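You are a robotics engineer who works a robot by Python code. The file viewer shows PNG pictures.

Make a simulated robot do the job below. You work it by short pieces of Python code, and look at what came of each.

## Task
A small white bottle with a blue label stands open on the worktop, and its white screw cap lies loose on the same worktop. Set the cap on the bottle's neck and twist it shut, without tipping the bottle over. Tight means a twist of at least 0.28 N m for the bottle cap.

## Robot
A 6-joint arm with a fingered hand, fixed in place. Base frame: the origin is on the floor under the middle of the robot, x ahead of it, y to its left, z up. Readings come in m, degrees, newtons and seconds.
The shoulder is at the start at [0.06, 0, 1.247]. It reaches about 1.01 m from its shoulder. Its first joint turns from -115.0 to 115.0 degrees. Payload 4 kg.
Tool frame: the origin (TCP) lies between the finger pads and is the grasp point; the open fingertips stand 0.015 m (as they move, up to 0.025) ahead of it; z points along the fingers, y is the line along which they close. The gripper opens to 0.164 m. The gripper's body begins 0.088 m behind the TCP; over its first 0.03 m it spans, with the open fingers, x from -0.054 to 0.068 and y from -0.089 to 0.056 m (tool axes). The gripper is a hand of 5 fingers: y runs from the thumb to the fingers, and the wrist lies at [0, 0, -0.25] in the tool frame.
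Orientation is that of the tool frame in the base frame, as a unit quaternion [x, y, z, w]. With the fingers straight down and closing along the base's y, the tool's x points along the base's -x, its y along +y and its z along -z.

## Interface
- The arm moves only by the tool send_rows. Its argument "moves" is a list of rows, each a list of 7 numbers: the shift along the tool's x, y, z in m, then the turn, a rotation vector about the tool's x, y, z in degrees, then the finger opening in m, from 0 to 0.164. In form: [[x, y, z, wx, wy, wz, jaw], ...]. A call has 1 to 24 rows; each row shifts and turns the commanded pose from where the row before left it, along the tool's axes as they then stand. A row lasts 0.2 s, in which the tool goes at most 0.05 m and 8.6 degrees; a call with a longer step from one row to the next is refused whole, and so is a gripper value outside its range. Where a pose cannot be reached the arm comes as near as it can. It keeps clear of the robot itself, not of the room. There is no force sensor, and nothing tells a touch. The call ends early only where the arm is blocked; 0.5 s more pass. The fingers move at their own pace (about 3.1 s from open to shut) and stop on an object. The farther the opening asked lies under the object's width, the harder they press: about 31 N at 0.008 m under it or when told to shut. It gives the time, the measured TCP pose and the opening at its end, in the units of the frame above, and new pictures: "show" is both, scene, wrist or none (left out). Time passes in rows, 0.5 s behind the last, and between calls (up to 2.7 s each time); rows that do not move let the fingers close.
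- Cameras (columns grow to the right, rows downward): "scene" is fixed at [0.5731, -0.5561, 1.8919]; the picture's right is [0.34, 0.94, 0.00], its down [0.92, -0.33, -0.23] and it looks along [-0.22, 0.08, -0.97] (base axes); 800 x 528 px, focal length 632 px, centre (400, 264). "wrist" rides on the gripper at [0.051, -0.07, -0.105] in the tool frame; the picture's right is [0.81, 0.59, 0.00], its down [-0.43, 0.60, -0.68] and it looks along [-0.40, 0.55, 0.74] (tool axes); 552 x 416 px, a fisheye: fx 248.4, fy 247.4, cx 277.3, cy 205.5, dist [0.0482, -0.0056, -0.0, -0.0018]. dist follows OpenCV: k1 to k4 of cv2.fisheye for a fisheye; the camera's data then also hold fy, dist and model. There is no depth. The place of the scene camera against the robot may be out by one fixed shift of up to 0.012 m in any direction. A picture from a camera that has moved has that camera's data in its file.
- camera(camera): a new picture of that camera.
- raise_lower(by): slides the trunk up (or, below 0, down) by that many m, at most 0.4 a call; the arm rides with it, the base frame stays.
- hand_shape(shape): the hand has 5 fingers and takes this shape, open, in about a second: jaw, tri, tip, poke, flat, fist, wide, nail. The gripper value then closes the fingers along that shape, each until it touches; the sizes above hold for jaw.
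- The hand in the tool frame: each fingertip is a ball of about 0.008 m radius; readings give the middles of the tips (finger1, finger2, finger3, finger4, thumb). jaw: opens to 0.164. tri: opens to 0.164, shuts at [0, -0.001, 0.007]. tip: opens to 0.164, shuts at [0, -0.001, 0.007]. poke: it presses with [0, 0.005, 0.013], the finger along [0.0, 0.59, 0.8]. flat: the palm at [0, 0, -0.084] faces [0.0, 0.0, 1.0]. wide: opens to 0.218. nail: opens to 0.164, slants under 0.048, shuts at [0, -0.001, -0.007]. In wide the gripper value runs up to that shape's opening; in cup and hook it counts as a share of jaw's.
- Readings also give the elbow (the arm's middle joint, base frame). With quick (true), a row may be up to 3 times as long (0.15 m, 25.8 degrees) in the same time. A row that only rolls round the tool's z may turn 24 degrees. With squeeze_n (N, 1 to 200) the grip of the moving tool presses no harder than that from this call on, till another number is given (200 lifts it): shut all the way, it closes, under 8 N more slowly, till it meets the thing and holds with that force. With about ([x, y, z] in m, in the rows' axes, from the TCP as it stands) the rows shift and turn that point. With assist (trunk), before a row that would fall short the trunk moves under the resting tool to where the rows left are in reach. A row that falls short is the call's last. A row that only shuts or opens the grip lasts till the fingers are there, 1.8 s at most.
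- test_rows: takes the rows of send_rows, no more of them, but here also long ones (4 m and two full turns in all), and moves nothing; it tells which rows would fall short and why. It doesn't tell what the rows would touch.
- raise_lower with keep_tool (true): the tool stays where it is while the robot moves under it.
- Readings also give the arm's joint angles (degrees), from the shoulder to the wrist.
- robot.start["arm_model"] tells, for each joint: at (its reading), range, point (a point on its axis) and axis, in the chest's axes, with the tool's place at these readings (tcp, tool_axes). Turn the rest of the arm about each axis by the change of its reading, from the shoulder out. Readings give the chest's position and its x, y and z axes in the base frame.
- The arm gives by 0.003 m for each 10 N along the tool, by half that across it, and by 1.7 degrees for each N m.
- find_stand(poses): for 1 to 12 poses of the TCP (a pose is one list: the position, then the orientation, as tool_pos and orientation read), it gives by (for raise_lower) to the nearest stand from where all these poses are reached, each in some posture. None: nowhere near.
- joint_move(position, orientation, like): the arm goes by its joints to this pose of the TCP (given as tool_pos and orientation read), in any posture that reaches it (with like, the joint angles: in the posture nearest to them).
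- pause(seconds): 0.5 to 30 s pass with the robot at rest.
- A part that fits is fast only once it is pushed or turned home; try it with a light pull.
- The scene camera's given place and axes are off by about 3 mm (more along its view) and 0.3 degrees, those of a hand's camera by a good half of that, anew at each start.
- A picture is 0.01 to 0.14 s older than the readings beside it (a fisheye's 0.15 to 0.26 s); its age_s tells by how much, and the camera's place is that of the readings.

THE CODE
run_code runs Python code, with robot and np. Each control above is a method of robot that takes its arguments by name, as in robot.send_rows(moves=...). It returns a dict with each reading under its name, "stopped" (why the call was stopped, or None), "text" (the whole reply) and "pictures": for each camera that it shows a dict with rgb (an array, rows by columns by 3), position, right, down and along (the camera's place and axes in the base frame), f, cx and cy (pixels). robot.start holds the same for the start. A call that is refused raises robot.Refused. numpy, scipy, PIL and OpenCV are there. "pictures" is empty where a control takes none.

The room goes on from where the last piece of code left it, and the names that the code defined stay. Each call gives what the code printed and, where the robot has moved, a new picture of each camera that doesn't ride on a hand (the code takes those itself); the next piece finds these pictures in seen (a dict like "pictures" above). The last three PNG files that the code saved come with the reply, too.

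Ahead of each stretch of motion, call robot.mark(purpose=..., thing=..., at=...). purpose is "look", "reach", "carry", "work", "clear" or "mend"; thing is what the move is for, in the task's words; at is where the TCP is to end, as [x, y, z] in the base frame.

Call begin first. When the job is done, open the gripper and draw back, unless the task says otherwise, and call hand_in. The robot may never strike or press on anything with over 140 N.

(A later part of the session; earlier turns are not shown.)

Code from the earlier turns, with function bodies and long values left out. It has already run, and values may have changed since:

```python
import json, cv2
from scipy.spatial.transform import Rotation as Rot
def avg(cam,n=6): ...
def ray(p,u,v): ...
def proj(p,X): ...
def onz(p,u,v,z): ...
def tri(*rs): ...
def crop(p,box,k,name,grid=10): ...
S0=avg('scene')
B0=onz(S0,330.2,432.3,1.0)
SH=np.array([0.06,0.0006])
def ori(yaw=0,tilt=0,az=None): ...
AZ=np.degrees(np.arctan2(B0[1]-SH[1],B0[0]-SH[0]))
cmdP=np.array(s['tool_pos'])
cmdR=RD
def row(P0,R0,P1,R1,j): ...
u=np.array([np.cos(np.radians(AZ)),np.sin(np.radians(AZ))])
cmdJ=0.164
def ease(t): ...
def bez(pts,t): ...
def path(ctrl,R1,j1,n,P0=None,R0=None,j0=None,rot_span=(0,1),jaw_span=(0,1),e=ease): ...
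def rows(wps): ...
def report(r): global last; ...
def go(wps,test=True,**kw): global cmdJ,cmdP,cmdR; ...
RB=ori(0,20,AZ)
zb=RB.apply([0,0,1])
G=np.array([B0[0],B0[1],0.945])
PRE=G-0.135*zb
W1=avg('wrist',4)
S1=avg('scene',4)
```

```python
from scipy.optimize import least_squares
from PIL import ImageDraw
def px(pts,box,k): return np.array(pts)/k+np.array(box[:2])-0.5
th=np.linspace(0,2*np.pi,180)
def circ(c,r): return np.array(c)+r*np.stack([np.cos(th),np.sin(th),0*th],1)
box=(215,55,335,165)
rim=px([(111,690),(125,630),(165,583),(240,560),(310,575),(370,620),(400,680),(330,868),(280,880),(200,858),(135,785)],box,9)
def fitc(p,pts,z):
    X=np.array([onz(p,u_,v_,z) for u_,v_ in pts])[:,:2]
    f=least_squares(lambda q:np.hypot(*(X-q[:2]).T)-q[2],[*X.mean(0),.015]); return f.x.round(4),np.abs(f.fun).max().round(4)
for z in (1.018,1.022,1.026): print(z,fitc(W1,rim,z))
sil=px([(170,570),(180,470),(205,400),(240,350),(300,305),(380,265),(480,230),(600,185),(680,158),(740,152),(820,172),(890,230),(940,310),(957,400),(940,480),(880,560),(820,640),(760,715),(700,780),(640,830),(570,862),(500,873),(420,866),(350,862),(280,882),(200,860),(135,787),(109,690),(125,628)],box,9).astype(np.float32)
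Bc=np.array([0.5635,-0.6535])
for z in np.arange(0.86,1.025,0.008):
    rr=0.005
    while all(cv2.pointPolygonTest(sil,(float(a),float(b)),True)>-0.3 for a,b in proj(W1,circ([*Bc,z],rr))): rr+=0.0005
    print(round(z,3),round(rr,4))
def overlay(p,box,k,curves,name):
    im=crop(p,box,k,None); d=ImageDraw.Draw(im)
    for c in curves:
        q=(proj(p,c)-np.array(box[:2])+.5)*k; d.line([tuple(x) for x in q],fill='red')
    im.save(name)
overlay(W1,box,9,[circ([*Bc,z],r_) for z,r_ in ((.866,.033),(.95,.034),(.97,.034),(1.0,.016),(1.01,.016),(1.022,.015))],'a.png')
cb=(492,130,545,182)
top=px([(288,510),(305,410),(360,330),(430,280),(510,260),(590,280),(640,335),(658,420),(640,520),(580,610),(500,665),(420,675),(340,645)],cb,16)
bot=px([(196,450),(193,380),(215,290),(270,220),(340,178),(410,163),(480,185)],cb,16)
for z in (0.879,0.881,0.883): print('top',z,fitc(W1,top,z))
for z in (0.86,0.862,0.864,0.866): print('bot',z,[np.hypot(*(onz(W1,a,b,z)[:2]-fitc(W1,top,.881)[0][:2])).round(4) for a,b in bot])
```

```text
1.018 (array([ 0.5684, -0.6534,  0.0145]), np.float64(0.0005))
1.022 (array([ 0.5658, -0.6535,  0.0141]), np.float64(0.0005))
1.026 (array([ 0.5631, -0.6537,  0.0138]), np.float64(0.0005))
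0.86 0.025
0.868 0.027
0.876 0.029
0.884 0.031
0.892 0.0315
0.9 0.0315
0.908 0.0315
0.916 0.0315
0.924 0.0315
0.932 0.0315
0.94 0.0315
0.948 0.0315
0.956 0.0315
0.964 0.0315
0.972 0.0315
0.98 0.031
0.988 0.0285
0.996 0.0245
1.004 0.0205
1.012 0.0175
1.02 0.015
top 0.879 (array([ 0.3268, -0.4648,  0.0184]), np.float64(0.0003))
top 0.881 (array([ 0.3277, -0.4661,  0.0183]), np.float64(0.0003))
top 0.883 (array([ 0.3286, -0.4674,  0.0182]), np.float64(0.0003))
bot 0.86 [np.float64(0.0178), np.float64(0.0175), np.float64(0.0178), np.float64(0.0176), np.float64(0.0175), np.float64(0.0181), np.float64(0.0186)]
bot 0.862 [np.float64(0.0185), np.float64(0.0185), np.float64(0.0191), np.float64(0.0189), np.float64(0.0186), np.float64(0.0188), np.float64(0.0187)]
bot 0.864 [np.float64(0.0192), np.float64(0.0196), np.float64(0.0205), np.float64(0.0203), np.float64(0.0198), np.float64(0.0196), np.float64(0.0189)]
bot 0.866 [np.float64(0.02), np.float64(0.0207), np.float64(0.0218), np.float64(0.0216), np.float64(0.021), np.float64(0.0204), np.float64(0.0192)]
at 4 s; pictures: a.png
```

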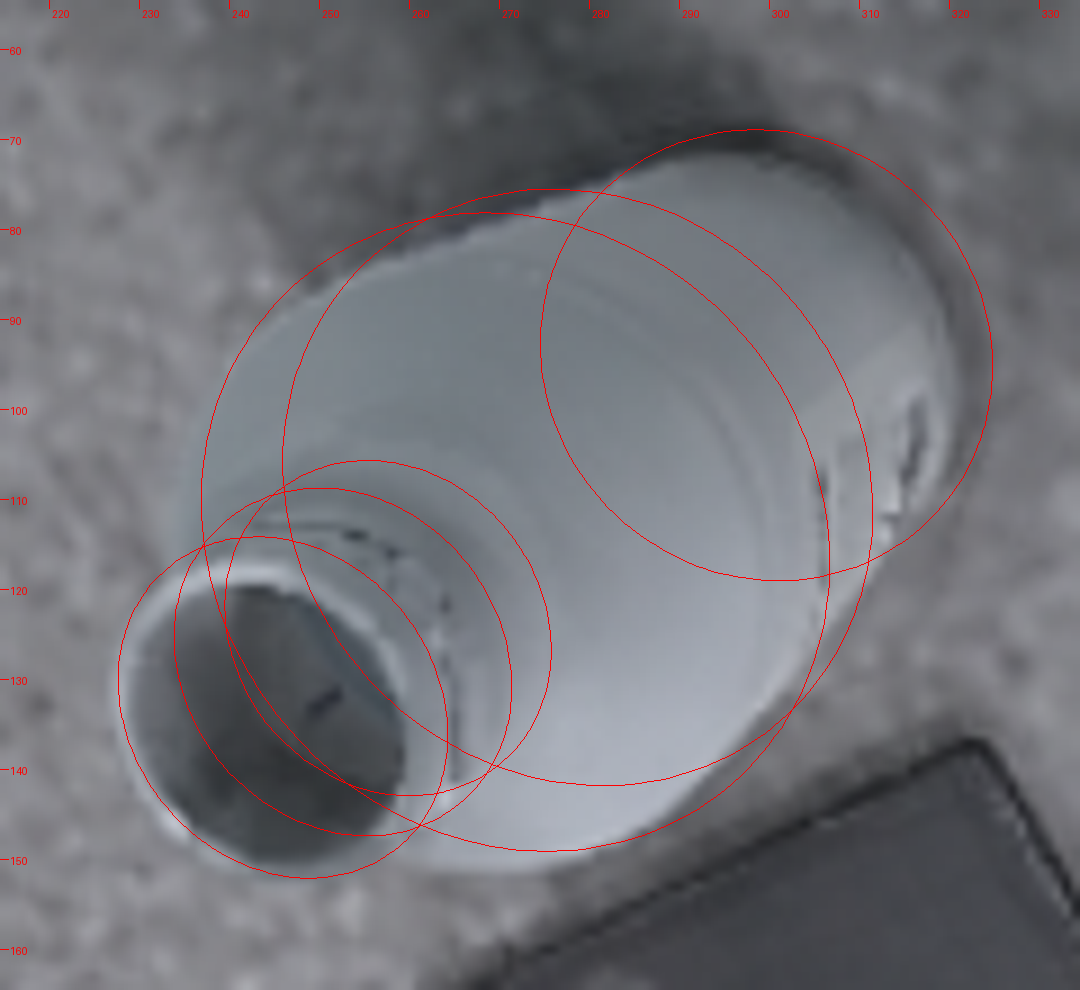

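```python
RB=ori(0,18.5,AZ); zb=RB.apply([0,0,1])
G=np.array([0.5645,-0.6532,0.960])-0.016*zb
robot.mark(purpose='reach',thing='bottle',at=[float(x) for x in G])
w=path([G],RB,0.095,8,jaw_span=(0.1,1))
r=go(w)
W2=avg('wrist',3); crop(W2,(0,0,552,416),2,'a.png',50)
```

```text
t 7.2 stopped None pos [0.5613, -0.6495, 0.9773] err [-0.0001 -0.0003  0.0021] rot err [ 0.04 -0.15 -0.22] gap 0.0942
 joints [52.4, 71.1, 0.0, 39.9, 0.1, 50.2, -142.6] chest [0.0014, -0.0014, 1.2463]
 tips [[0.0527, -0.0166, 0.006], [0.0327, 0.0445, 0.0054], [-0.0332, 0.0447, 0.0071], [-0.0515, -0.0167, 0.0059], [0.0, -0.0544, 0.0065]]
at 7 s; pictures: scene, a.png
```

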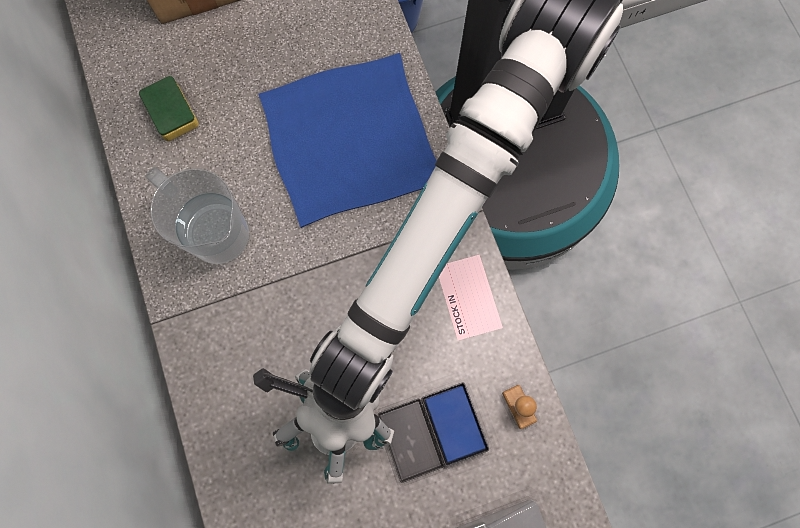

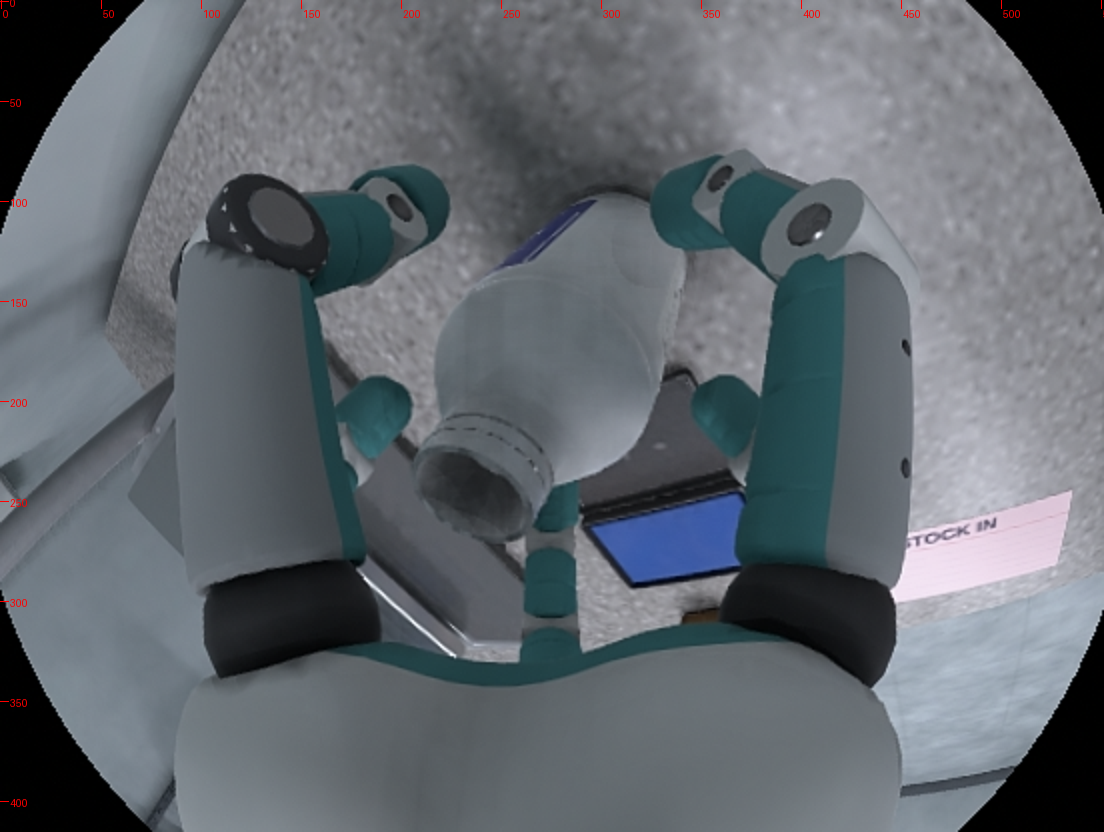

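```python
box=(195,85,355,285)
Bc=[0.5645,-0.6532]
overlay(W2,box,6,[circ([*Bc,z],r_) for z,r_ in ((.864,.028),(.95,.032),(.975,.032),(1.01,.0155),(1.024,.014))],'a.png')
print(tri(ray(W1,243.7,134.2),ray(W2,236.5,246.5)))
print(tri(ray(W1,243.7,134.2),ray(W2,236.5,246.5),ray(S0,330.2,432.3)))
print(tri(ray(W1,494,192.5),ray(W2,535.5,245)),tri(ray(W1,495.5,232),ray(W2,528,282)))
```

```text
(array([ 0.56314197, -0.65342051,  1.02373077]), [0.0008051856109922218, 0.0008051856109922368])
(array([ 0.56365939, -0.65251444,  1.02286257]), [0.0015205355386713523, 0.0002802788128395187, 0.001375094256612688])
(array([ 0.37287592, -0.42435195,  0.87288076]), [0.00021025206076822074, 0.00021025206076815347]) (array([ 0.37726856, -0.34956996,  0.87223648]), [6.138251547641732e-05, 6.138251547632442e-05])
at 7 s; pictures: a.png
```

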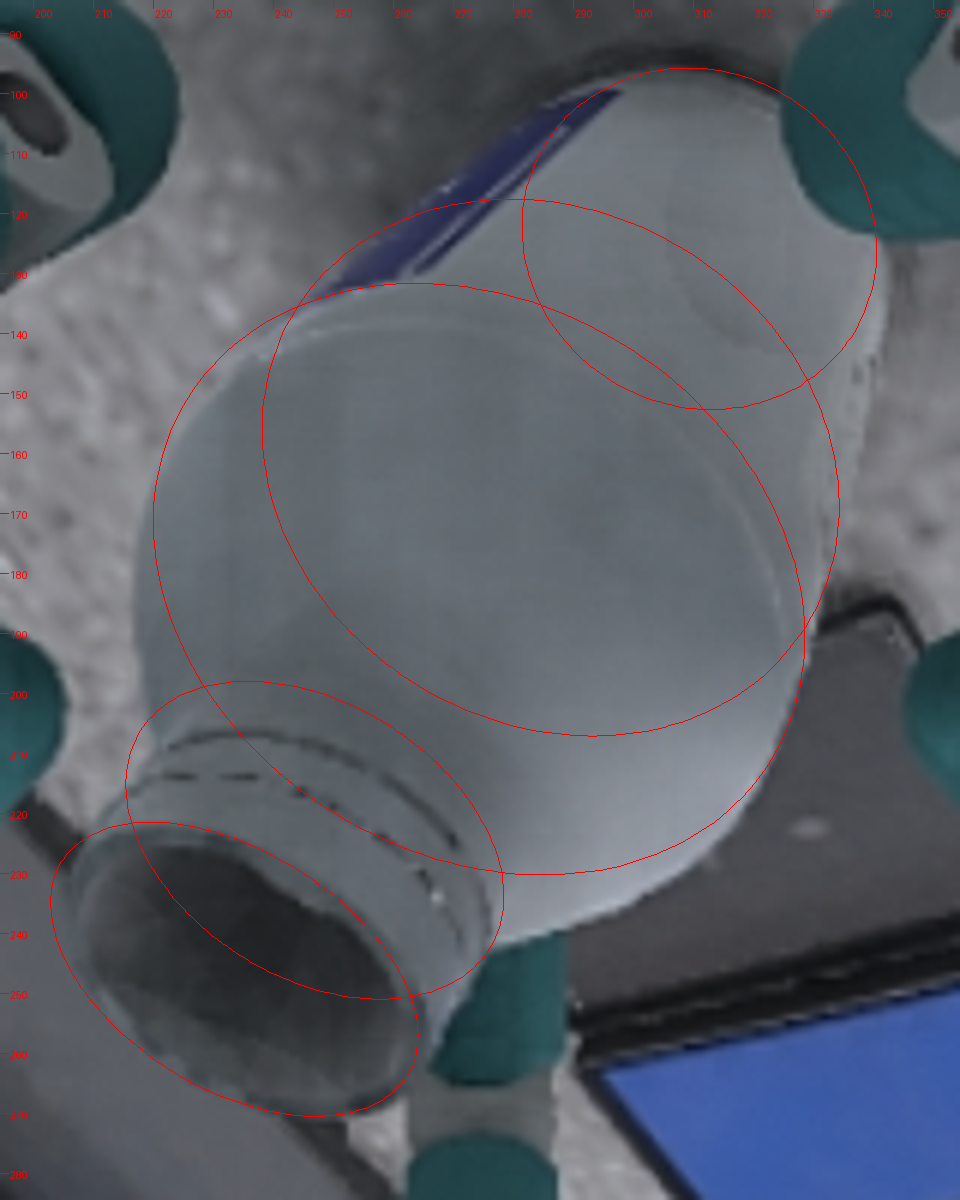

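```python
G=np.array([0.564,-0.653,0.959])-0.006*zb
robot.mark(purpose='reach',thing='bottle',at=[float(x) for x in G])
w=path([G],RB,0.080,2)
w+=[(G,RB,0.045)]
r=go(w,squeeze_n=10)
W3=avg('wrist',3); crop(W3,(0,0,552,416),2,'a.png',50)
overlay(W3,(170,70,380,320),4,[circ([*Bc,z],r_) for z,r_ in ((.868,.028),(.975,.032),(1.024,.014))],'b.png')
```

```text
t 9.2 stopped None pos [0.5614, -0.6516, 0.9646] err [-0.0014 -0.0001 -0.0001] rot err [-0.19 -0.15 -0.2 ] gap 0.0599
 joints [52.4, 73.3, 0.0, 37.5, 0.1, 50.6, -142.6] chest [0.0016, -0.0016, 1.2462]
 tips [[0.033, -0.0093, 0.0047], [0.0225, 0.0304, 0.0073], [-0.0219, 0.0303, 0.0063], [-0.0351, -0.0117, 0.0062], [-0.0001, -0.0349, 0.0063]]
at 9 s; pictures: scene, a.png, b.png
```

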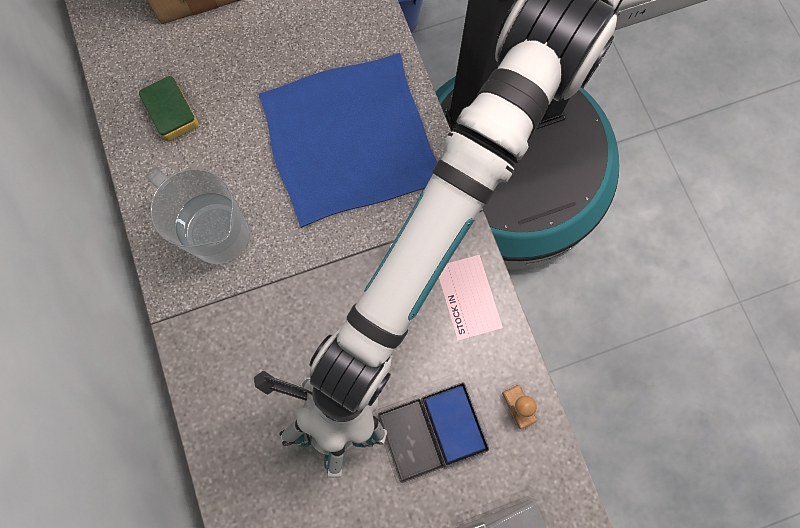

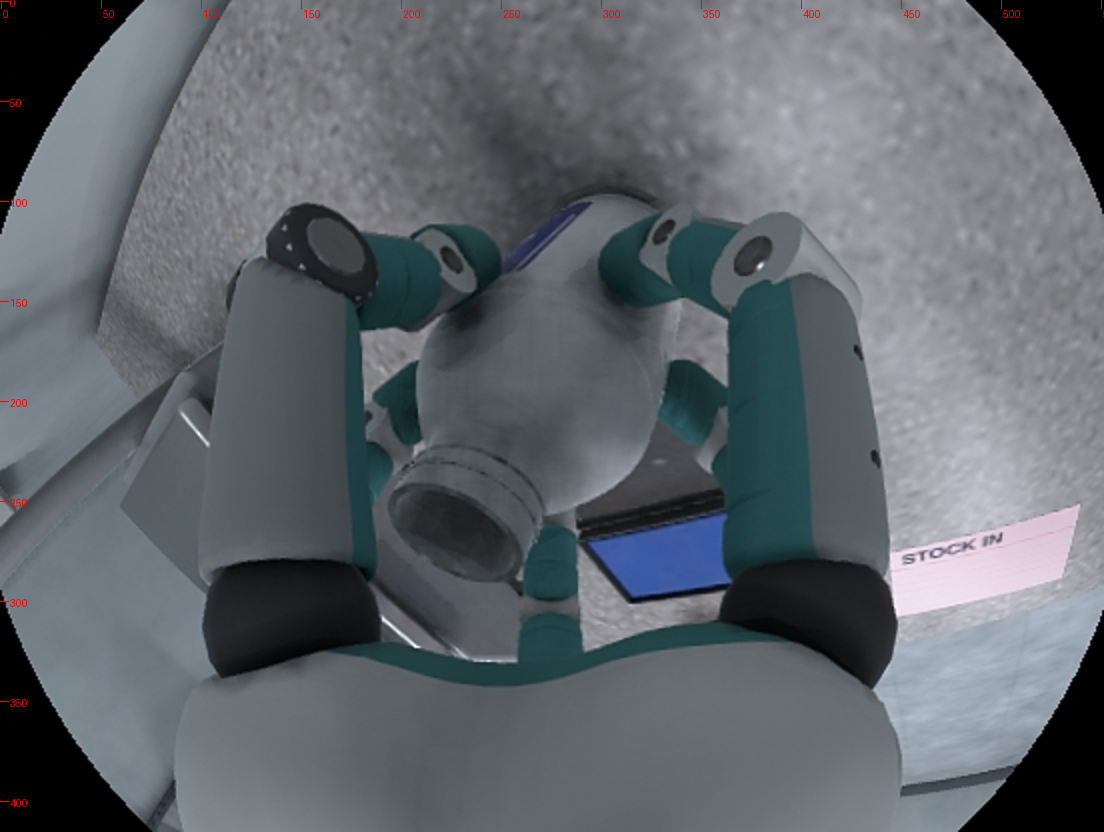

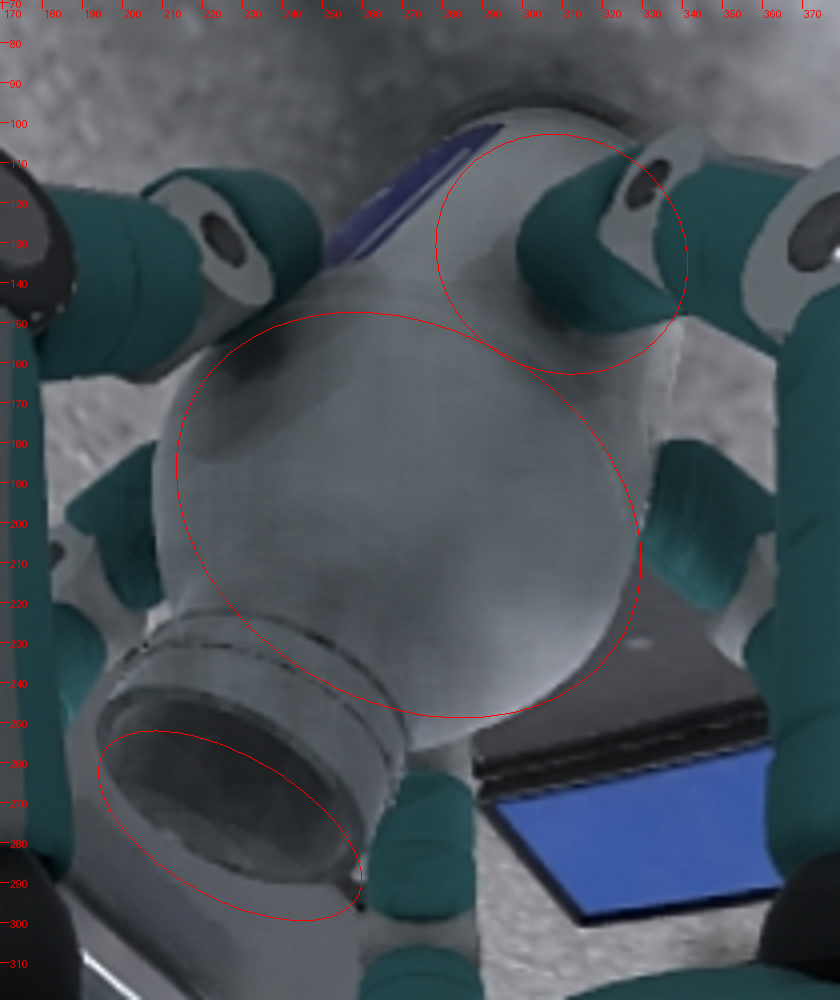

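```python
W3b=robot.camera(camera='wrist')['pictures']['wrist']
for p in (W2,W3,W3b): print(p['position'],p['along'],p['age_s'])
for uv in ((535.5,245),(528,282),(316,293.5),(294,262)):
    X=onz(W2,*uv,0.872); print(uv,proj(W3,X))
crop(W3b,(270,230,552,330),4,'a.png'); crop(W2,(270,230,552,330),4,'b.png')
crop(W3b,(170,70,380,320),4,'c.png')
```

```text
[ 0.4896 -0.6923  1.0845] [ 0.547   0.3558 -0.7578] 0.199
[ 0.4905 -0.6964  1.0714] [ 0.5457  0.3577 -0.7578] 0.193
[ 0.4905 -0.6964  1.0714] [ 0.5457  0.3577 -0.7578] 0.193
(535.5, 245) [539.48910688 253.97971194]
(528, 282) [530.748282  290.1008392]
(316, 293.5) [315.68269111 301.67783651]
(294, 262) [293.20565274 270.8214716 ]
at 9 s; pictures: a.png, b.png, c.png
```

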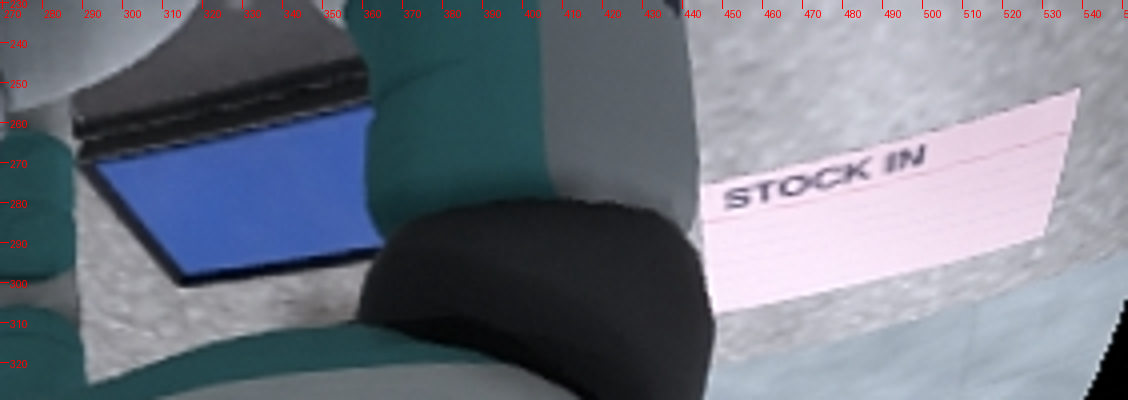

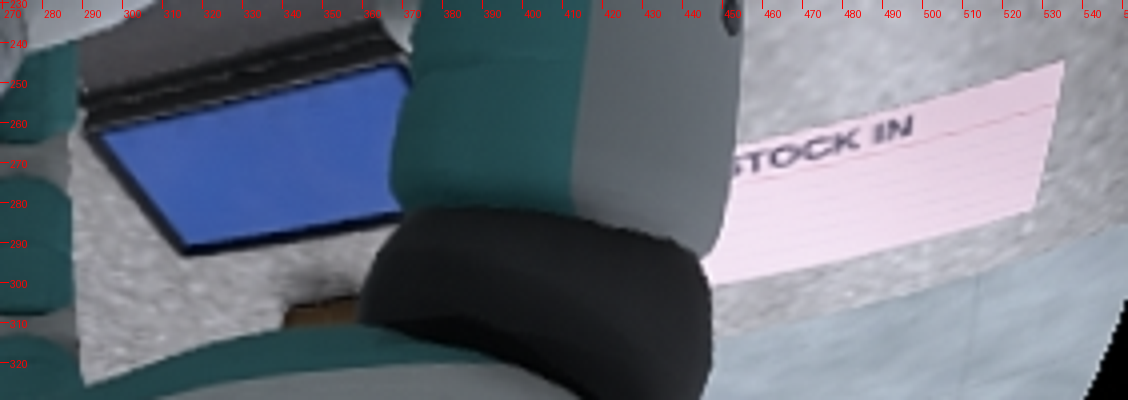

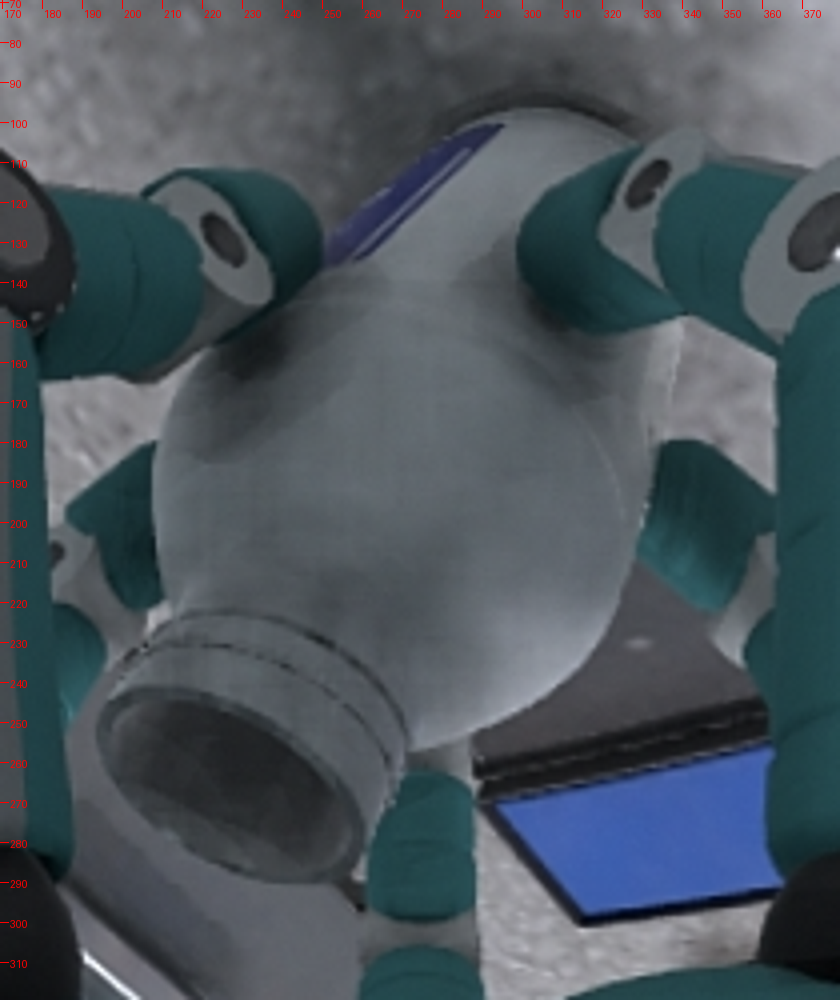

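```python
D=np.array([0.468,-0.566,0])-np.array([0.562,-0.654,0])
G2=G+D+[0,0,-0.0005]
robot.mark(purpose='carry',thing='bottle',at=[float(x) for x in G2])
w=path([G+[0,0,0.032],G2+[0,0,0.036],G2],RB,0.045,13)
r=go(w)
W4=avg('wrist',3); crop(W4,(0,0,552,416),2,'a.png',50)
crop(W4,(170,70,380,320),4,'c.png')
```

```text
t 12.1 stopped None pos [0.4675, -0.5639, 0.9654] err [-0.0013 -0.0004  0.0012] rot err [-0.06  0.21 -0.14] gap 0.0604
 joints [54.3, 49.0, 0.0, 83.6, 0.9, 29.1, -145.1] chest [0.0013, -0.0014, 1.2462]
 tips [[0.033, -0.0093, 0.0047], [0.0225, 0.0304, 0.0073], [-0.0229, 0.0301, 0.0061], [-0.0352, -0.0118, 0.0054], [0.0007, -0.0344, 0.0051]]
at 12 s; pictures: scene, a.png, c.png
```

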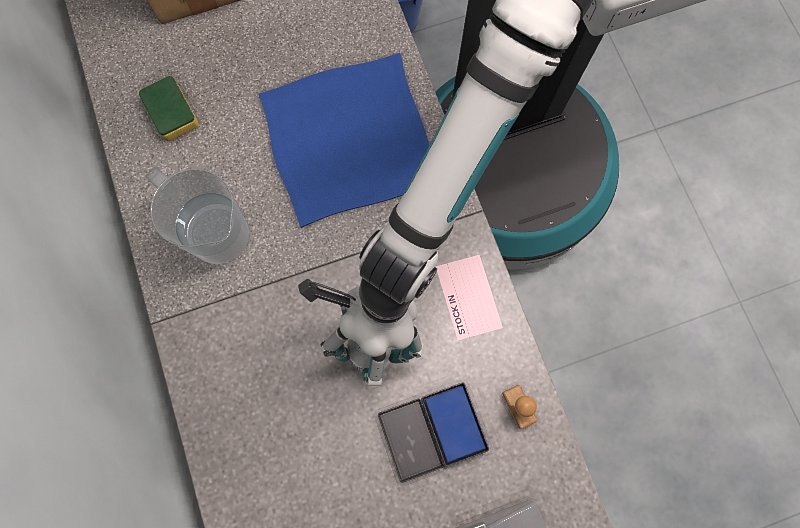

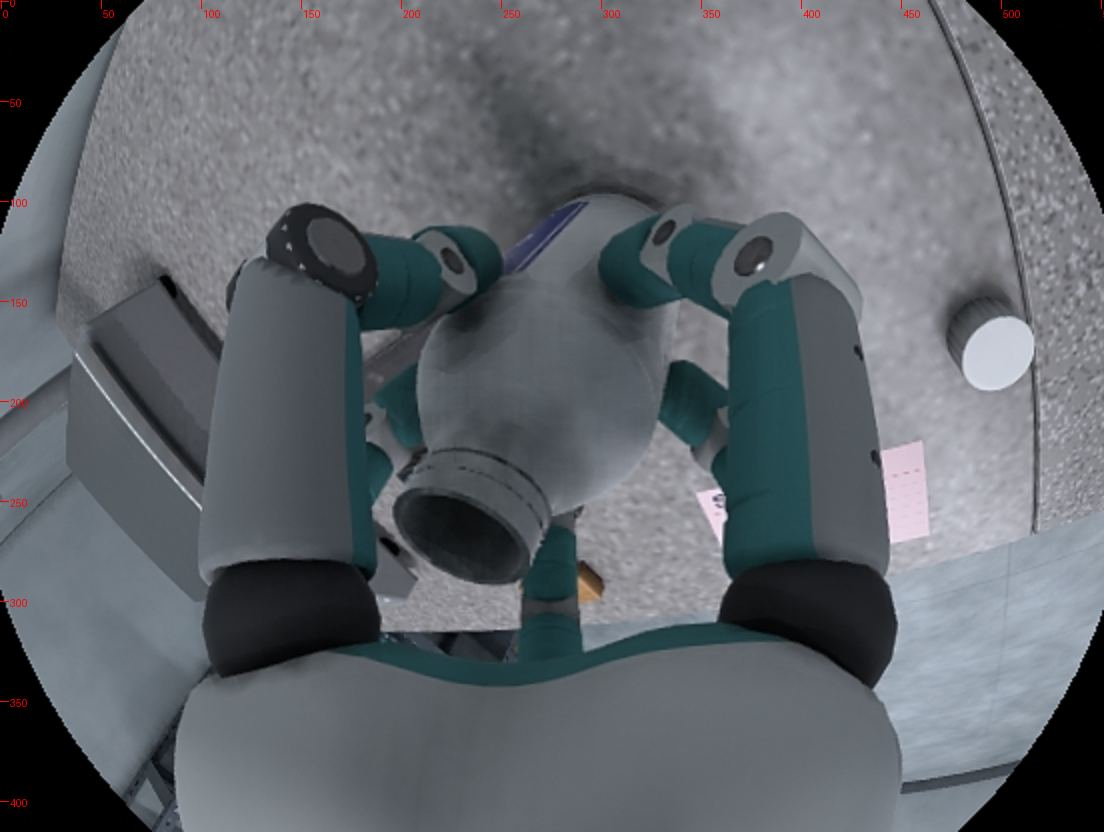

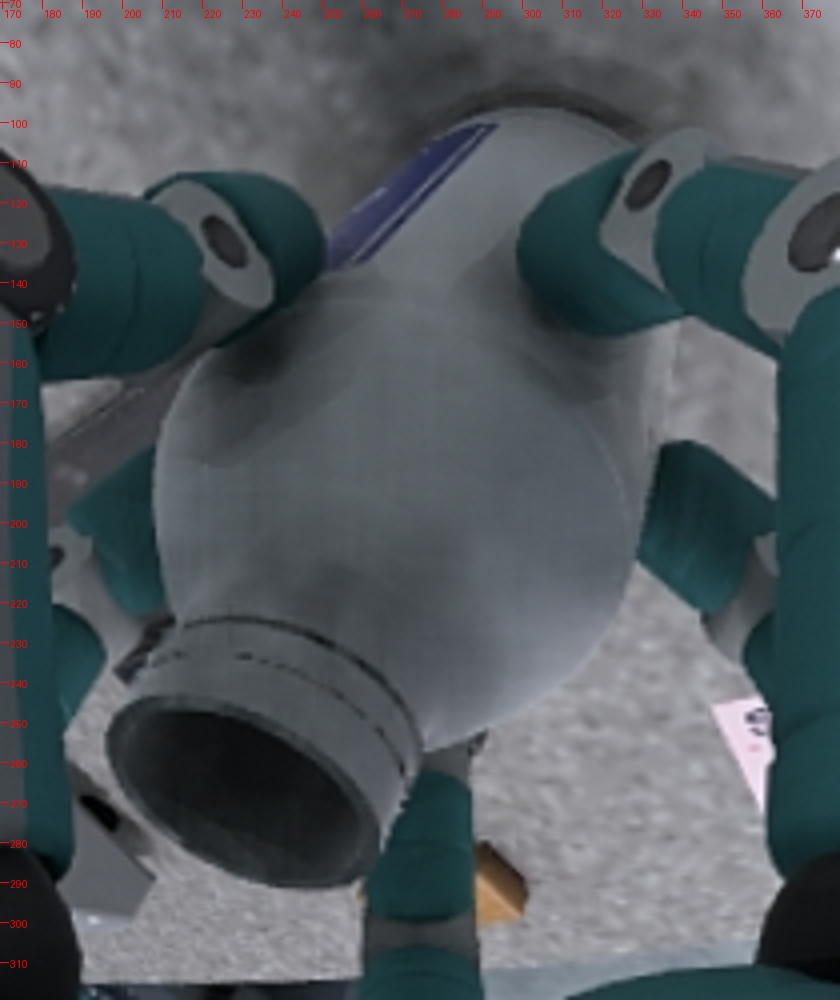

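```python
def edge_pts(p,c,rmin,rmax,n=48,sign=-1,angs=None):
    from scipy.ndimage import map_coordinates, gaussian_filter1d
    g=p['rgb'].astype(float).mean(2); out=[]
    for a in (np.linspace(0,2*np.pi,n,endpoint=False) if angs is None else np.radians(angs)):
        rr=np.arange(rmin,rmax,0.1); v=map_coordinates(g,[c[1]+rr*np.sin(a),c[0]+rr*np.cos(a)],order=3)
        d=sign*np.gradient(gaussian_filter1d(v,4)); i=np.argmax(d)
        out.append((c[0]+rr[i]*np.cos(a),c[1]+rr[i]*np.sin(a)))
    return np.array(out)
e4=edge_pts(W4,(498.5,176),13,23); e1=edge_pts(W1,(520.7,158.8),8,16); e0=edge_pts(S0,(399.6,250.8),8,13)
def fit_multi(obs,x0):
    def res(q): return np.concatenate([np.hypot(*(np.array([onz(p,a,b,q[2]) for a,b in e])[:,:2]-q[:2]).T)-q[3] for p,e in obs])
    f=least_squares(res,x0,loss='soft_l1',f_scale=0.0004); return f.x.round(4),np.median(np.abs(f.fun)).round(5)
for nm,obs in (('14',[(W1,e1),(W4,e4)]),('04',[(S0,e0),(W4,e4)]),('01',[(S0,e0),(W1,e1)]),('all',[(S0,e0),(W1,e1),(W4,e4)])):
    print(nm,fit_multi(obs,[0.327,-0.466,0.882,0.018]))
c,_=fit_multi([(S0,e0),(W4,e4)],[0.327,-0.466,0.882,0.018])
overlay(W4,(465,138,528,202),14,[circ(c[:3],c[3]),circ(c[:3]-[0,0,0.018],c[3])],'a.png')
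print(tri(ray(W4,460.5,220),ray(W1,494,192.5)),tri(ray(W4,460.5,220),ray(S0,436,266)),tri(ray(W4,464.5,267),ray(W1,495.5,232)),tri(ray(W4,464.5,267),ray(S0,479.5,255)))
crop(W4,(430,205,480,280),10,'b.png',5);crop(S0,(425,245,510,345),10,'c.png',5)
```

```text
14 (array([ 0.3316, -0.4717,  0.8885,  0.0178]), np.float64(0.0012))
04 (array([ 0.3254, -0.4671,  0.8784,  0.0184]), np.float64(0.00155))
01 (array([ 0.326 , -0.4672,  0.8818,  0.0182]), np.float64(0.00104))
all (array([ 0.3274, -0.4668,  0.8811,  0.0183]), np.float64(0.00135))
(array([ 0.3717086, -0.4207797,  0.8658475]), [0.0015861701306039626, 0.0015861701306040998]) (array([ 0.3688017 , -0.41772571,  0.86144201]), [0.003262337218242842, 0.003262337218242789]) (array([ 0.37618685, -0.34253674,  0.86341101]), [0.001731924291991111, 0.001731924291991268]) (array([ 0.37493945, -0.34217155,  0.86207757]), [0.002342211848569284, 0.0023422118485692256])
at 12 s; pictures: a.png, b.png, c.png
```

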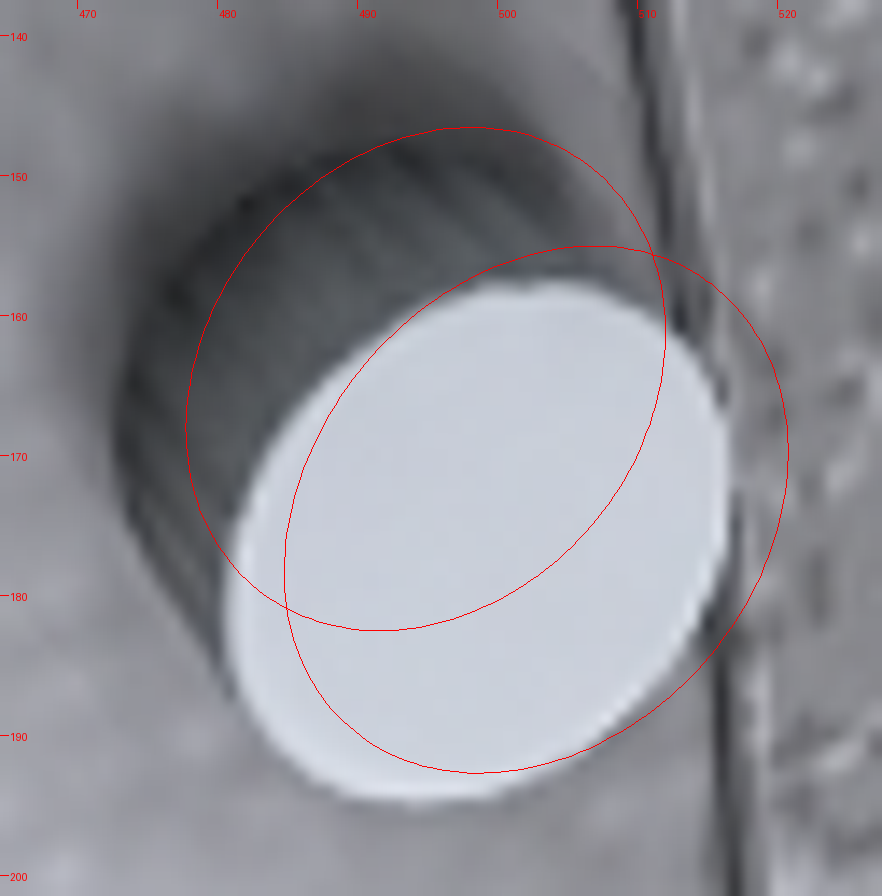

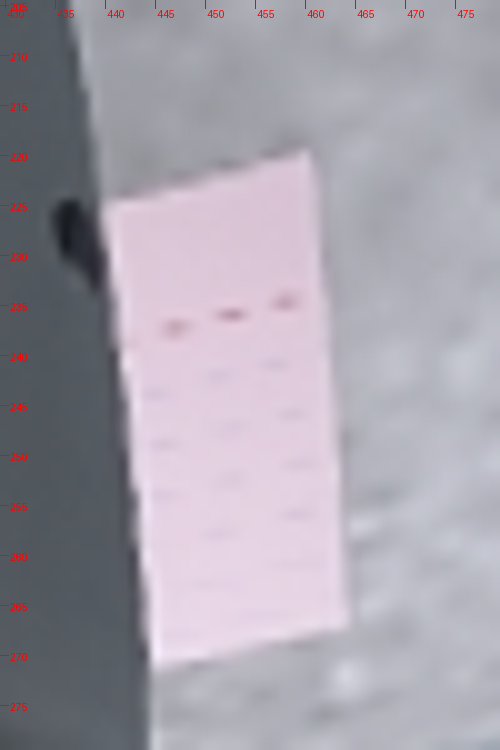

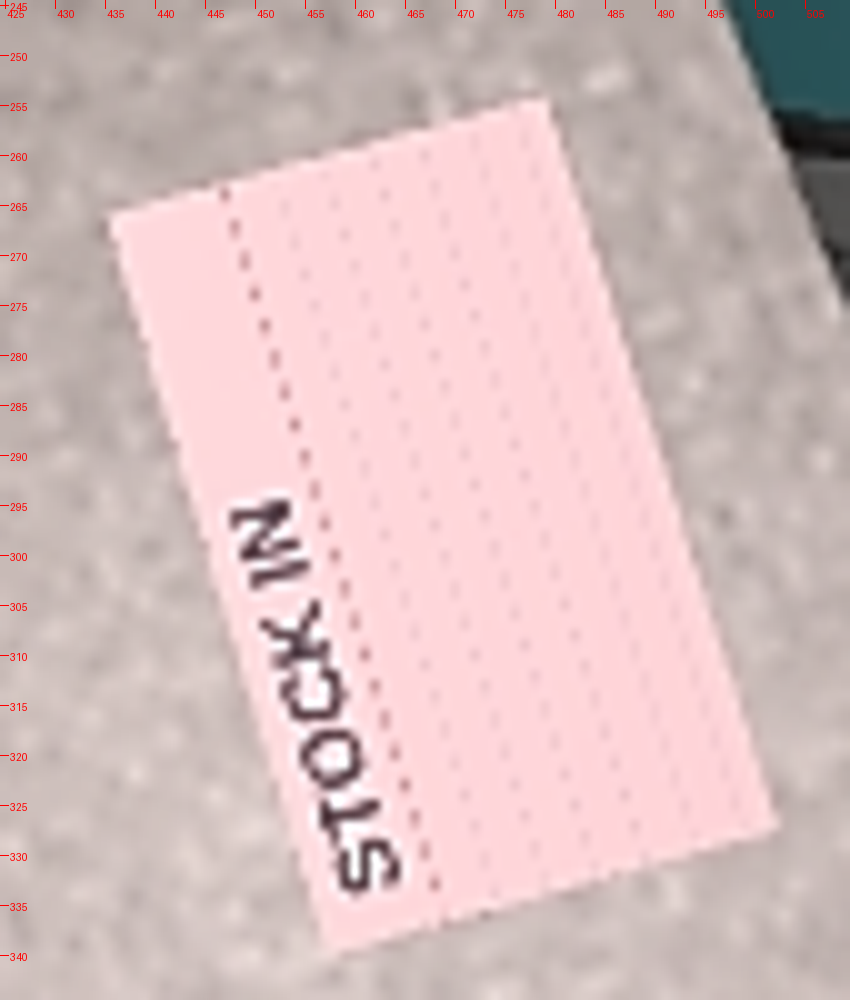

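```python
B1=np.array([0.468,-0.566])
def handpts(P,R,j):
    r=j/2+0.008; pts=[]
    for a in np.radians([-90,-18,54,126,198]):
        e=np.array([np.cos(a),np.sin(a),0])
        chain=[e*r+[0,0,.007],e*max(r+.012,0.06)+[0,0,-.03],e*.046+[0,0,-.09]]
        for p,q in zip(chain,chain[1:]):
            pts+=[p+(q-p)*t for t in np.linspace(0,1,6)]
    return R.apply(np.array(pts))+P
def bottle_clear(X,c):
    rad=np.interp(X[:,2],[0.86,0.98,1.005,1.025],[.032,.032,.018,.016]); dr=np.hypot(*(X[:,:2]-c).T)-rad; dz=X[:,2]-1.025
    return np.where(dz>0,np.hypot(np.maximum(dr,0),dz),dr).min()-0.009
RC=ori(15); H=np.array([0.3275,-0.467,0.935])
w0=[(G2,RB,0.105)]
w1=path([G2+[-0.008,0.01,0.17],[0.335,-0.472,1.17],H],RC,0.075,18,j0=0.105,rot_span=(0.1,0.85),jaw_span=(0.5,0.9))
print([round(bottle_clear(handpts(*x),B1),3) for x in w0+w1]); print(np.round([x[0] for x in w1],3))
print(robot.test_rows(moves=rows(w0+w1))['text'])
```

```text
[np.float64(0.016), np.float64(0.016), np.float64(0.017), np.float64(0.019), np.float64(0.027), np.float64(0.026), np.float64(0.035), np.float64(0.052), np.float64(0.067), np.float64(0.075), np.float64(0.076), np.float64(0.08), np.float64(0.086), np.float64(0.09), np.float64(0.087), np.float64(0.086), np.float64(0.084), np.float64(0.084), np.float64(0.084)]
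[[ 0.469 -0.563  0.968]
 [ 0.468 -0.563  0.977]
 [ 0.466 -0.561  0.992]
 [ 0.463 -0.558  1.011]
 [ 0.457 -0.554  1.034]
 [ 0.448 -0.547  1.058]
 [ 0.433 -0.537  1.081]
 [ 0.412 -0.523  1.098]
 [ 0.387 -0.506  1.1  ]
 [ 0.365 -0.491  1.083]
 [ 0.35  -0.482  1.059]
 [ 0.34  -0.475  1.032]
 [ 0.334 -0.472  1.006]
 [ 0.331 -0.469  0.983]
 [ 0.329 -0.468  0.963]
 [ 0.328 -0.467  0.948]
 [ 0.328 -0.467  0.938]
 [ 0.328 -0.467  0.935]]
every row is in reach
fingertips at the last pose, as now bent (base frame): [[0.298, -0.486, 0.931], [0.297, -0.444, 0.93], [0.341, -0.432, 0.93], [0.364, -0.47, 0.931], [0.336, -0.501, 0.931]]
at 12 s; pictures: scene
```

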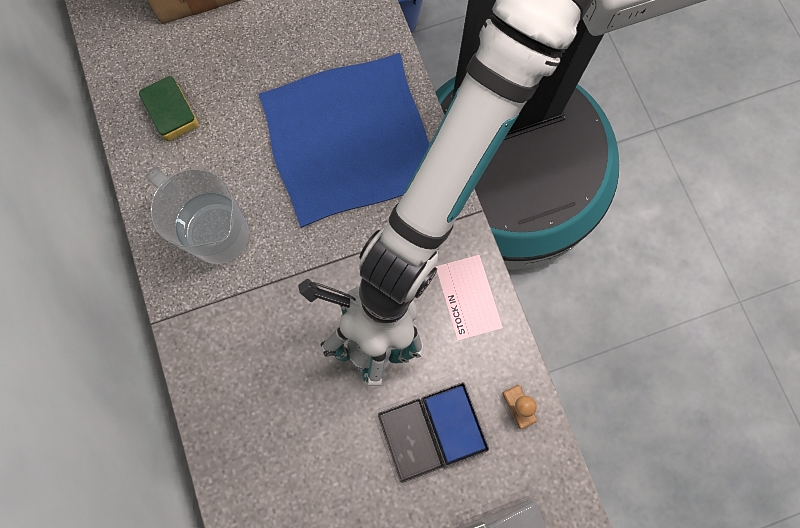

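```python
robot.mark(purpose='clear',thing='bottle',at=[float(x) for x in G2])
r=go(w0)
W5=avg('wrist',3); crop(W5,(170,70,380,320),4,'c.png')
if r['finger_gap']>0.095:
    w1=path([G2+[-0.008,0.01,0.145],[0.335,-0.472,1.13],H],RC,0.075,16,rot_span=(0.1,0.85),jaw_span=(0.55,0.95))
    cl=min(bottle_clear(handpts(*x),B1) for x in w1); print(cl)
    if cl>0.012:
        robot.mark(purpose='reach',thing='cap',at=[0.3275,-0.467,0.882])
        r=go(w1)
        W6=avg('wrist',4); crop(W6,(0,0,552,416),2,'a.png',50)
```

```text
t 13.9 stopped None pos [0.4683, -0.5637, 0.9656] err [-0.0005 -0.0002  0.0014] rot err [-0.06  0.21 -0.14] gap 0.1039
 joints [54.3, 49.0, 0.0, 83.7, 0.9, 29.0, -145.2] chest [0.0011, -0.0011, 1.2463]
 tips [[0.0565, -0.0194, 0.0062], [0.0358, 0.0495, 0.0075], [-0.0359, 0.0491, 0.0079], [-0.0574, -0.0198, 0.0063], [-0.0004, -0.0596, 0.006]]
0.016100777095435358
t 17.6 stopped None pos [0.3268, -0.4672, 0.9367] err [-0.0007 -0.0002  0.0017] rot err [-0.21 -0.14 -0.06] gap 0.0752
 joints [60.4, 41.3, 0.0, 101.6, 0.3, 37.2, -165.6] chest [0.0005, -0.0016, 1.2468]
 tips [[0.0421, -0.0142, 0.0059], [0.0257, 0.036, 0.0066], [-0.0259, 0.0354, 0.0056], [-0.0413, -0.0146, 0.0064], [-0.0004, -0.0461, 0.0064]]
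at 18 s; pictures: scene, c.png, a.png
```

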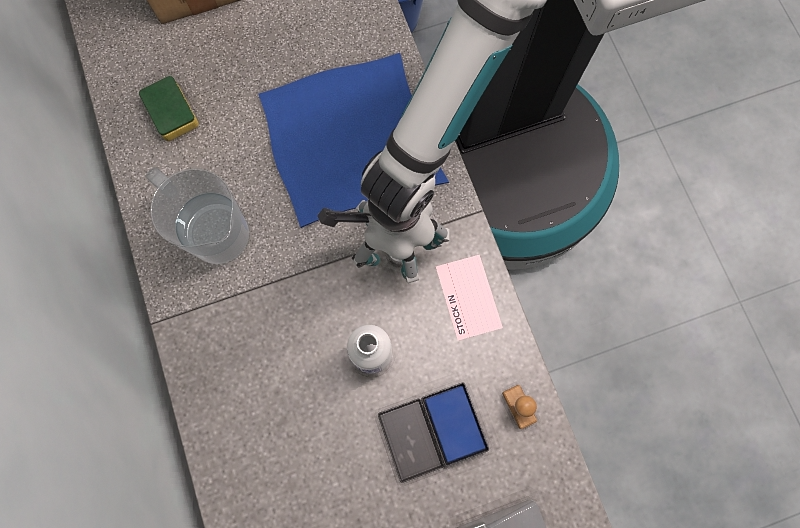

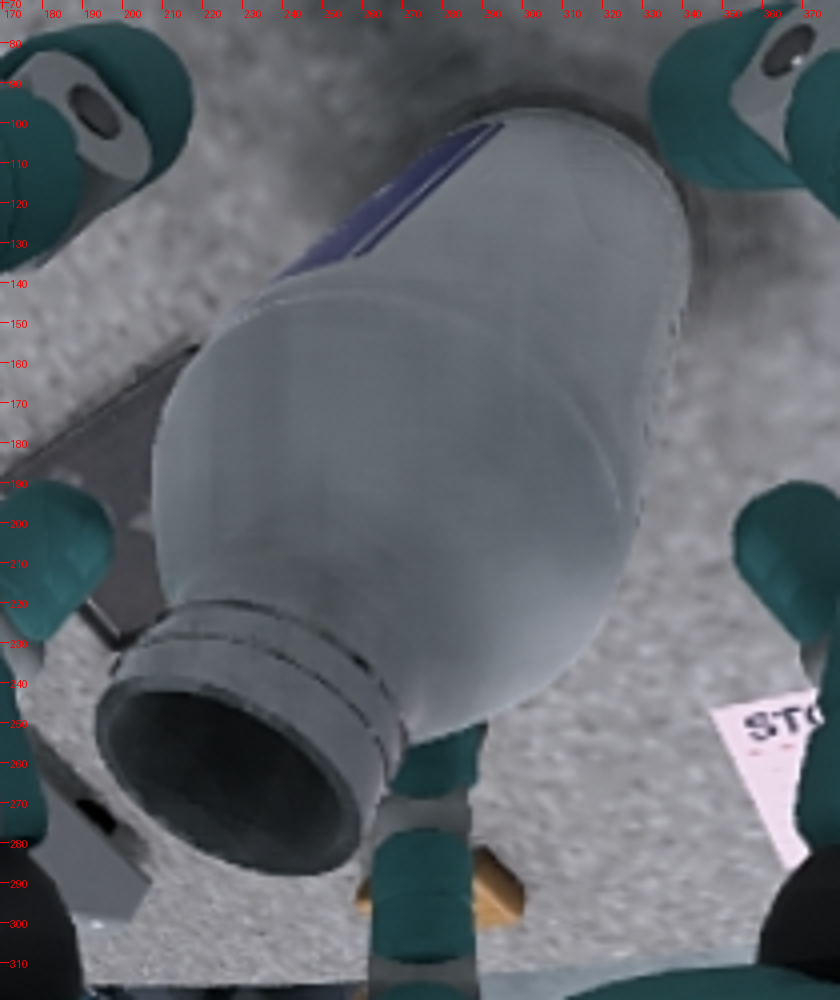

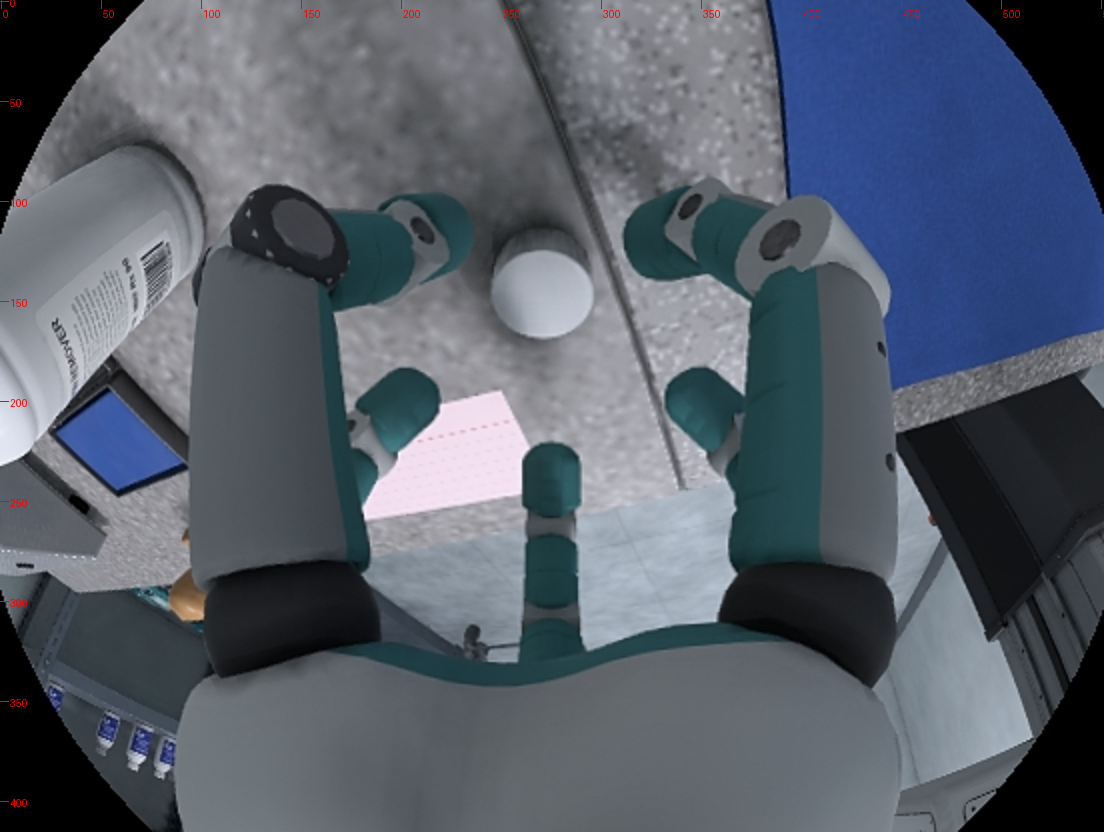

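```python
S2=avg('scene',6)
e6=edge_pts(W6,(271,146.5),17,29)
for nm,obs in (('46',[(W6,e6),(W4,e4)]),('16',[(W6,e6),(W1,e1)]),('06',[(S0,e0),(W6,e6)]),('146',[(W1,e1),(W4,e4),(W6,e6)]),('all',[(S0,e0),(W1,e1),(W4,e4),(W6,e6)])):
    print(nm,fit_multi(obs,[0.327,-0.466,0.882,0.018]))
c,_=fit_multi([(W1,e1),(W4,e4),(W6,e6)],[0.327,-0.466,0.882,0.018])
overlay(W6,(235,105,310,180),12,[circ(c[:3],c[3]),circ(c[:3]-[0,0,0.018],c[3])],'a.png')
print(tri(ray(W6,250.3,194.7),ray(W4,460.5,220)),tri(ray(W6,250.3,194.7),ray(W1,494,192.5)),tri(ray(W6,250.3,194.7),ray(S0,435.3,266)))
for z in (.86,.865,.87):
    q=np.array([onz(S0,*uv,z) for uv in ((435.3,266),(479,254.2),(502.3,327.3),(457.8,340))]); print(z,np.linalg.norm(q-np.roll(q,1,0),axis=1).round(4))
crop(S2,(340,315,400,385),14,'b.png',5)
Rm=Rot.from_quat(last['orientation']); tp=Rm.apply(last['fingertips'])+last['tool_pos']
im=crop(W6,(160,80,390,270),5,None); d=ImageDraw.Draw(im)
for t in tp:
    n=t-W6['position']; n/=np.linalg.norm(n); a=np.cross(n,[0,0,1]); a/=np.linalg.norm(a); b=np.cross(n,a)
    q=(proj(W6,t+0.008*(np.outer(np.cos(th),a)+np.outer(np.sin(th),b)))-np.array([160,80])+.5)*5; d.line([tuple(x) for x in q],fill='red')
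im.save('c.png')
```

```text
46 (array([ 0.3325, -0.468 ,  0.8835,  0.0184]), np.float64(0.00091))
16 (array([ 0.3314, -0.4704,  0.8891,  0.0178]), np.float64(0.00039))
06 (array([ 0.3283, -0.4696,  0.8929,  0.0178]), np.float64(0.00116))
146 (array([ 0.3315, -0.4706,  0.8884,  0.0178]), np.float64(0.00073))
all (array([ 0.3308, -0.4699,  0.8876,  0.0179]), np.float64(0.00115))
(array([ 0.37273244, -0.41980084,  0.86511508]), [0.001655253834769608, 0.001655253834769433]) (array([ 0.37160923, -0.42130559,  0.86930831]), [0.00032308002378662973, 0.00032308002378661775]) (array([ 0.36894497, -0.42154122,  0.87275379]), [0.0021895041029499247, 0.002189504102949878])
0.86 [0.129  0.0767 0.1285 0.0763]
0.865 [0.1284 0.0764 0.1279 0.076 ]
0.87 [0.1278 0.076  0.1273 0.0756]
at 18 s; pictures: a.png, b.png, c.png
```

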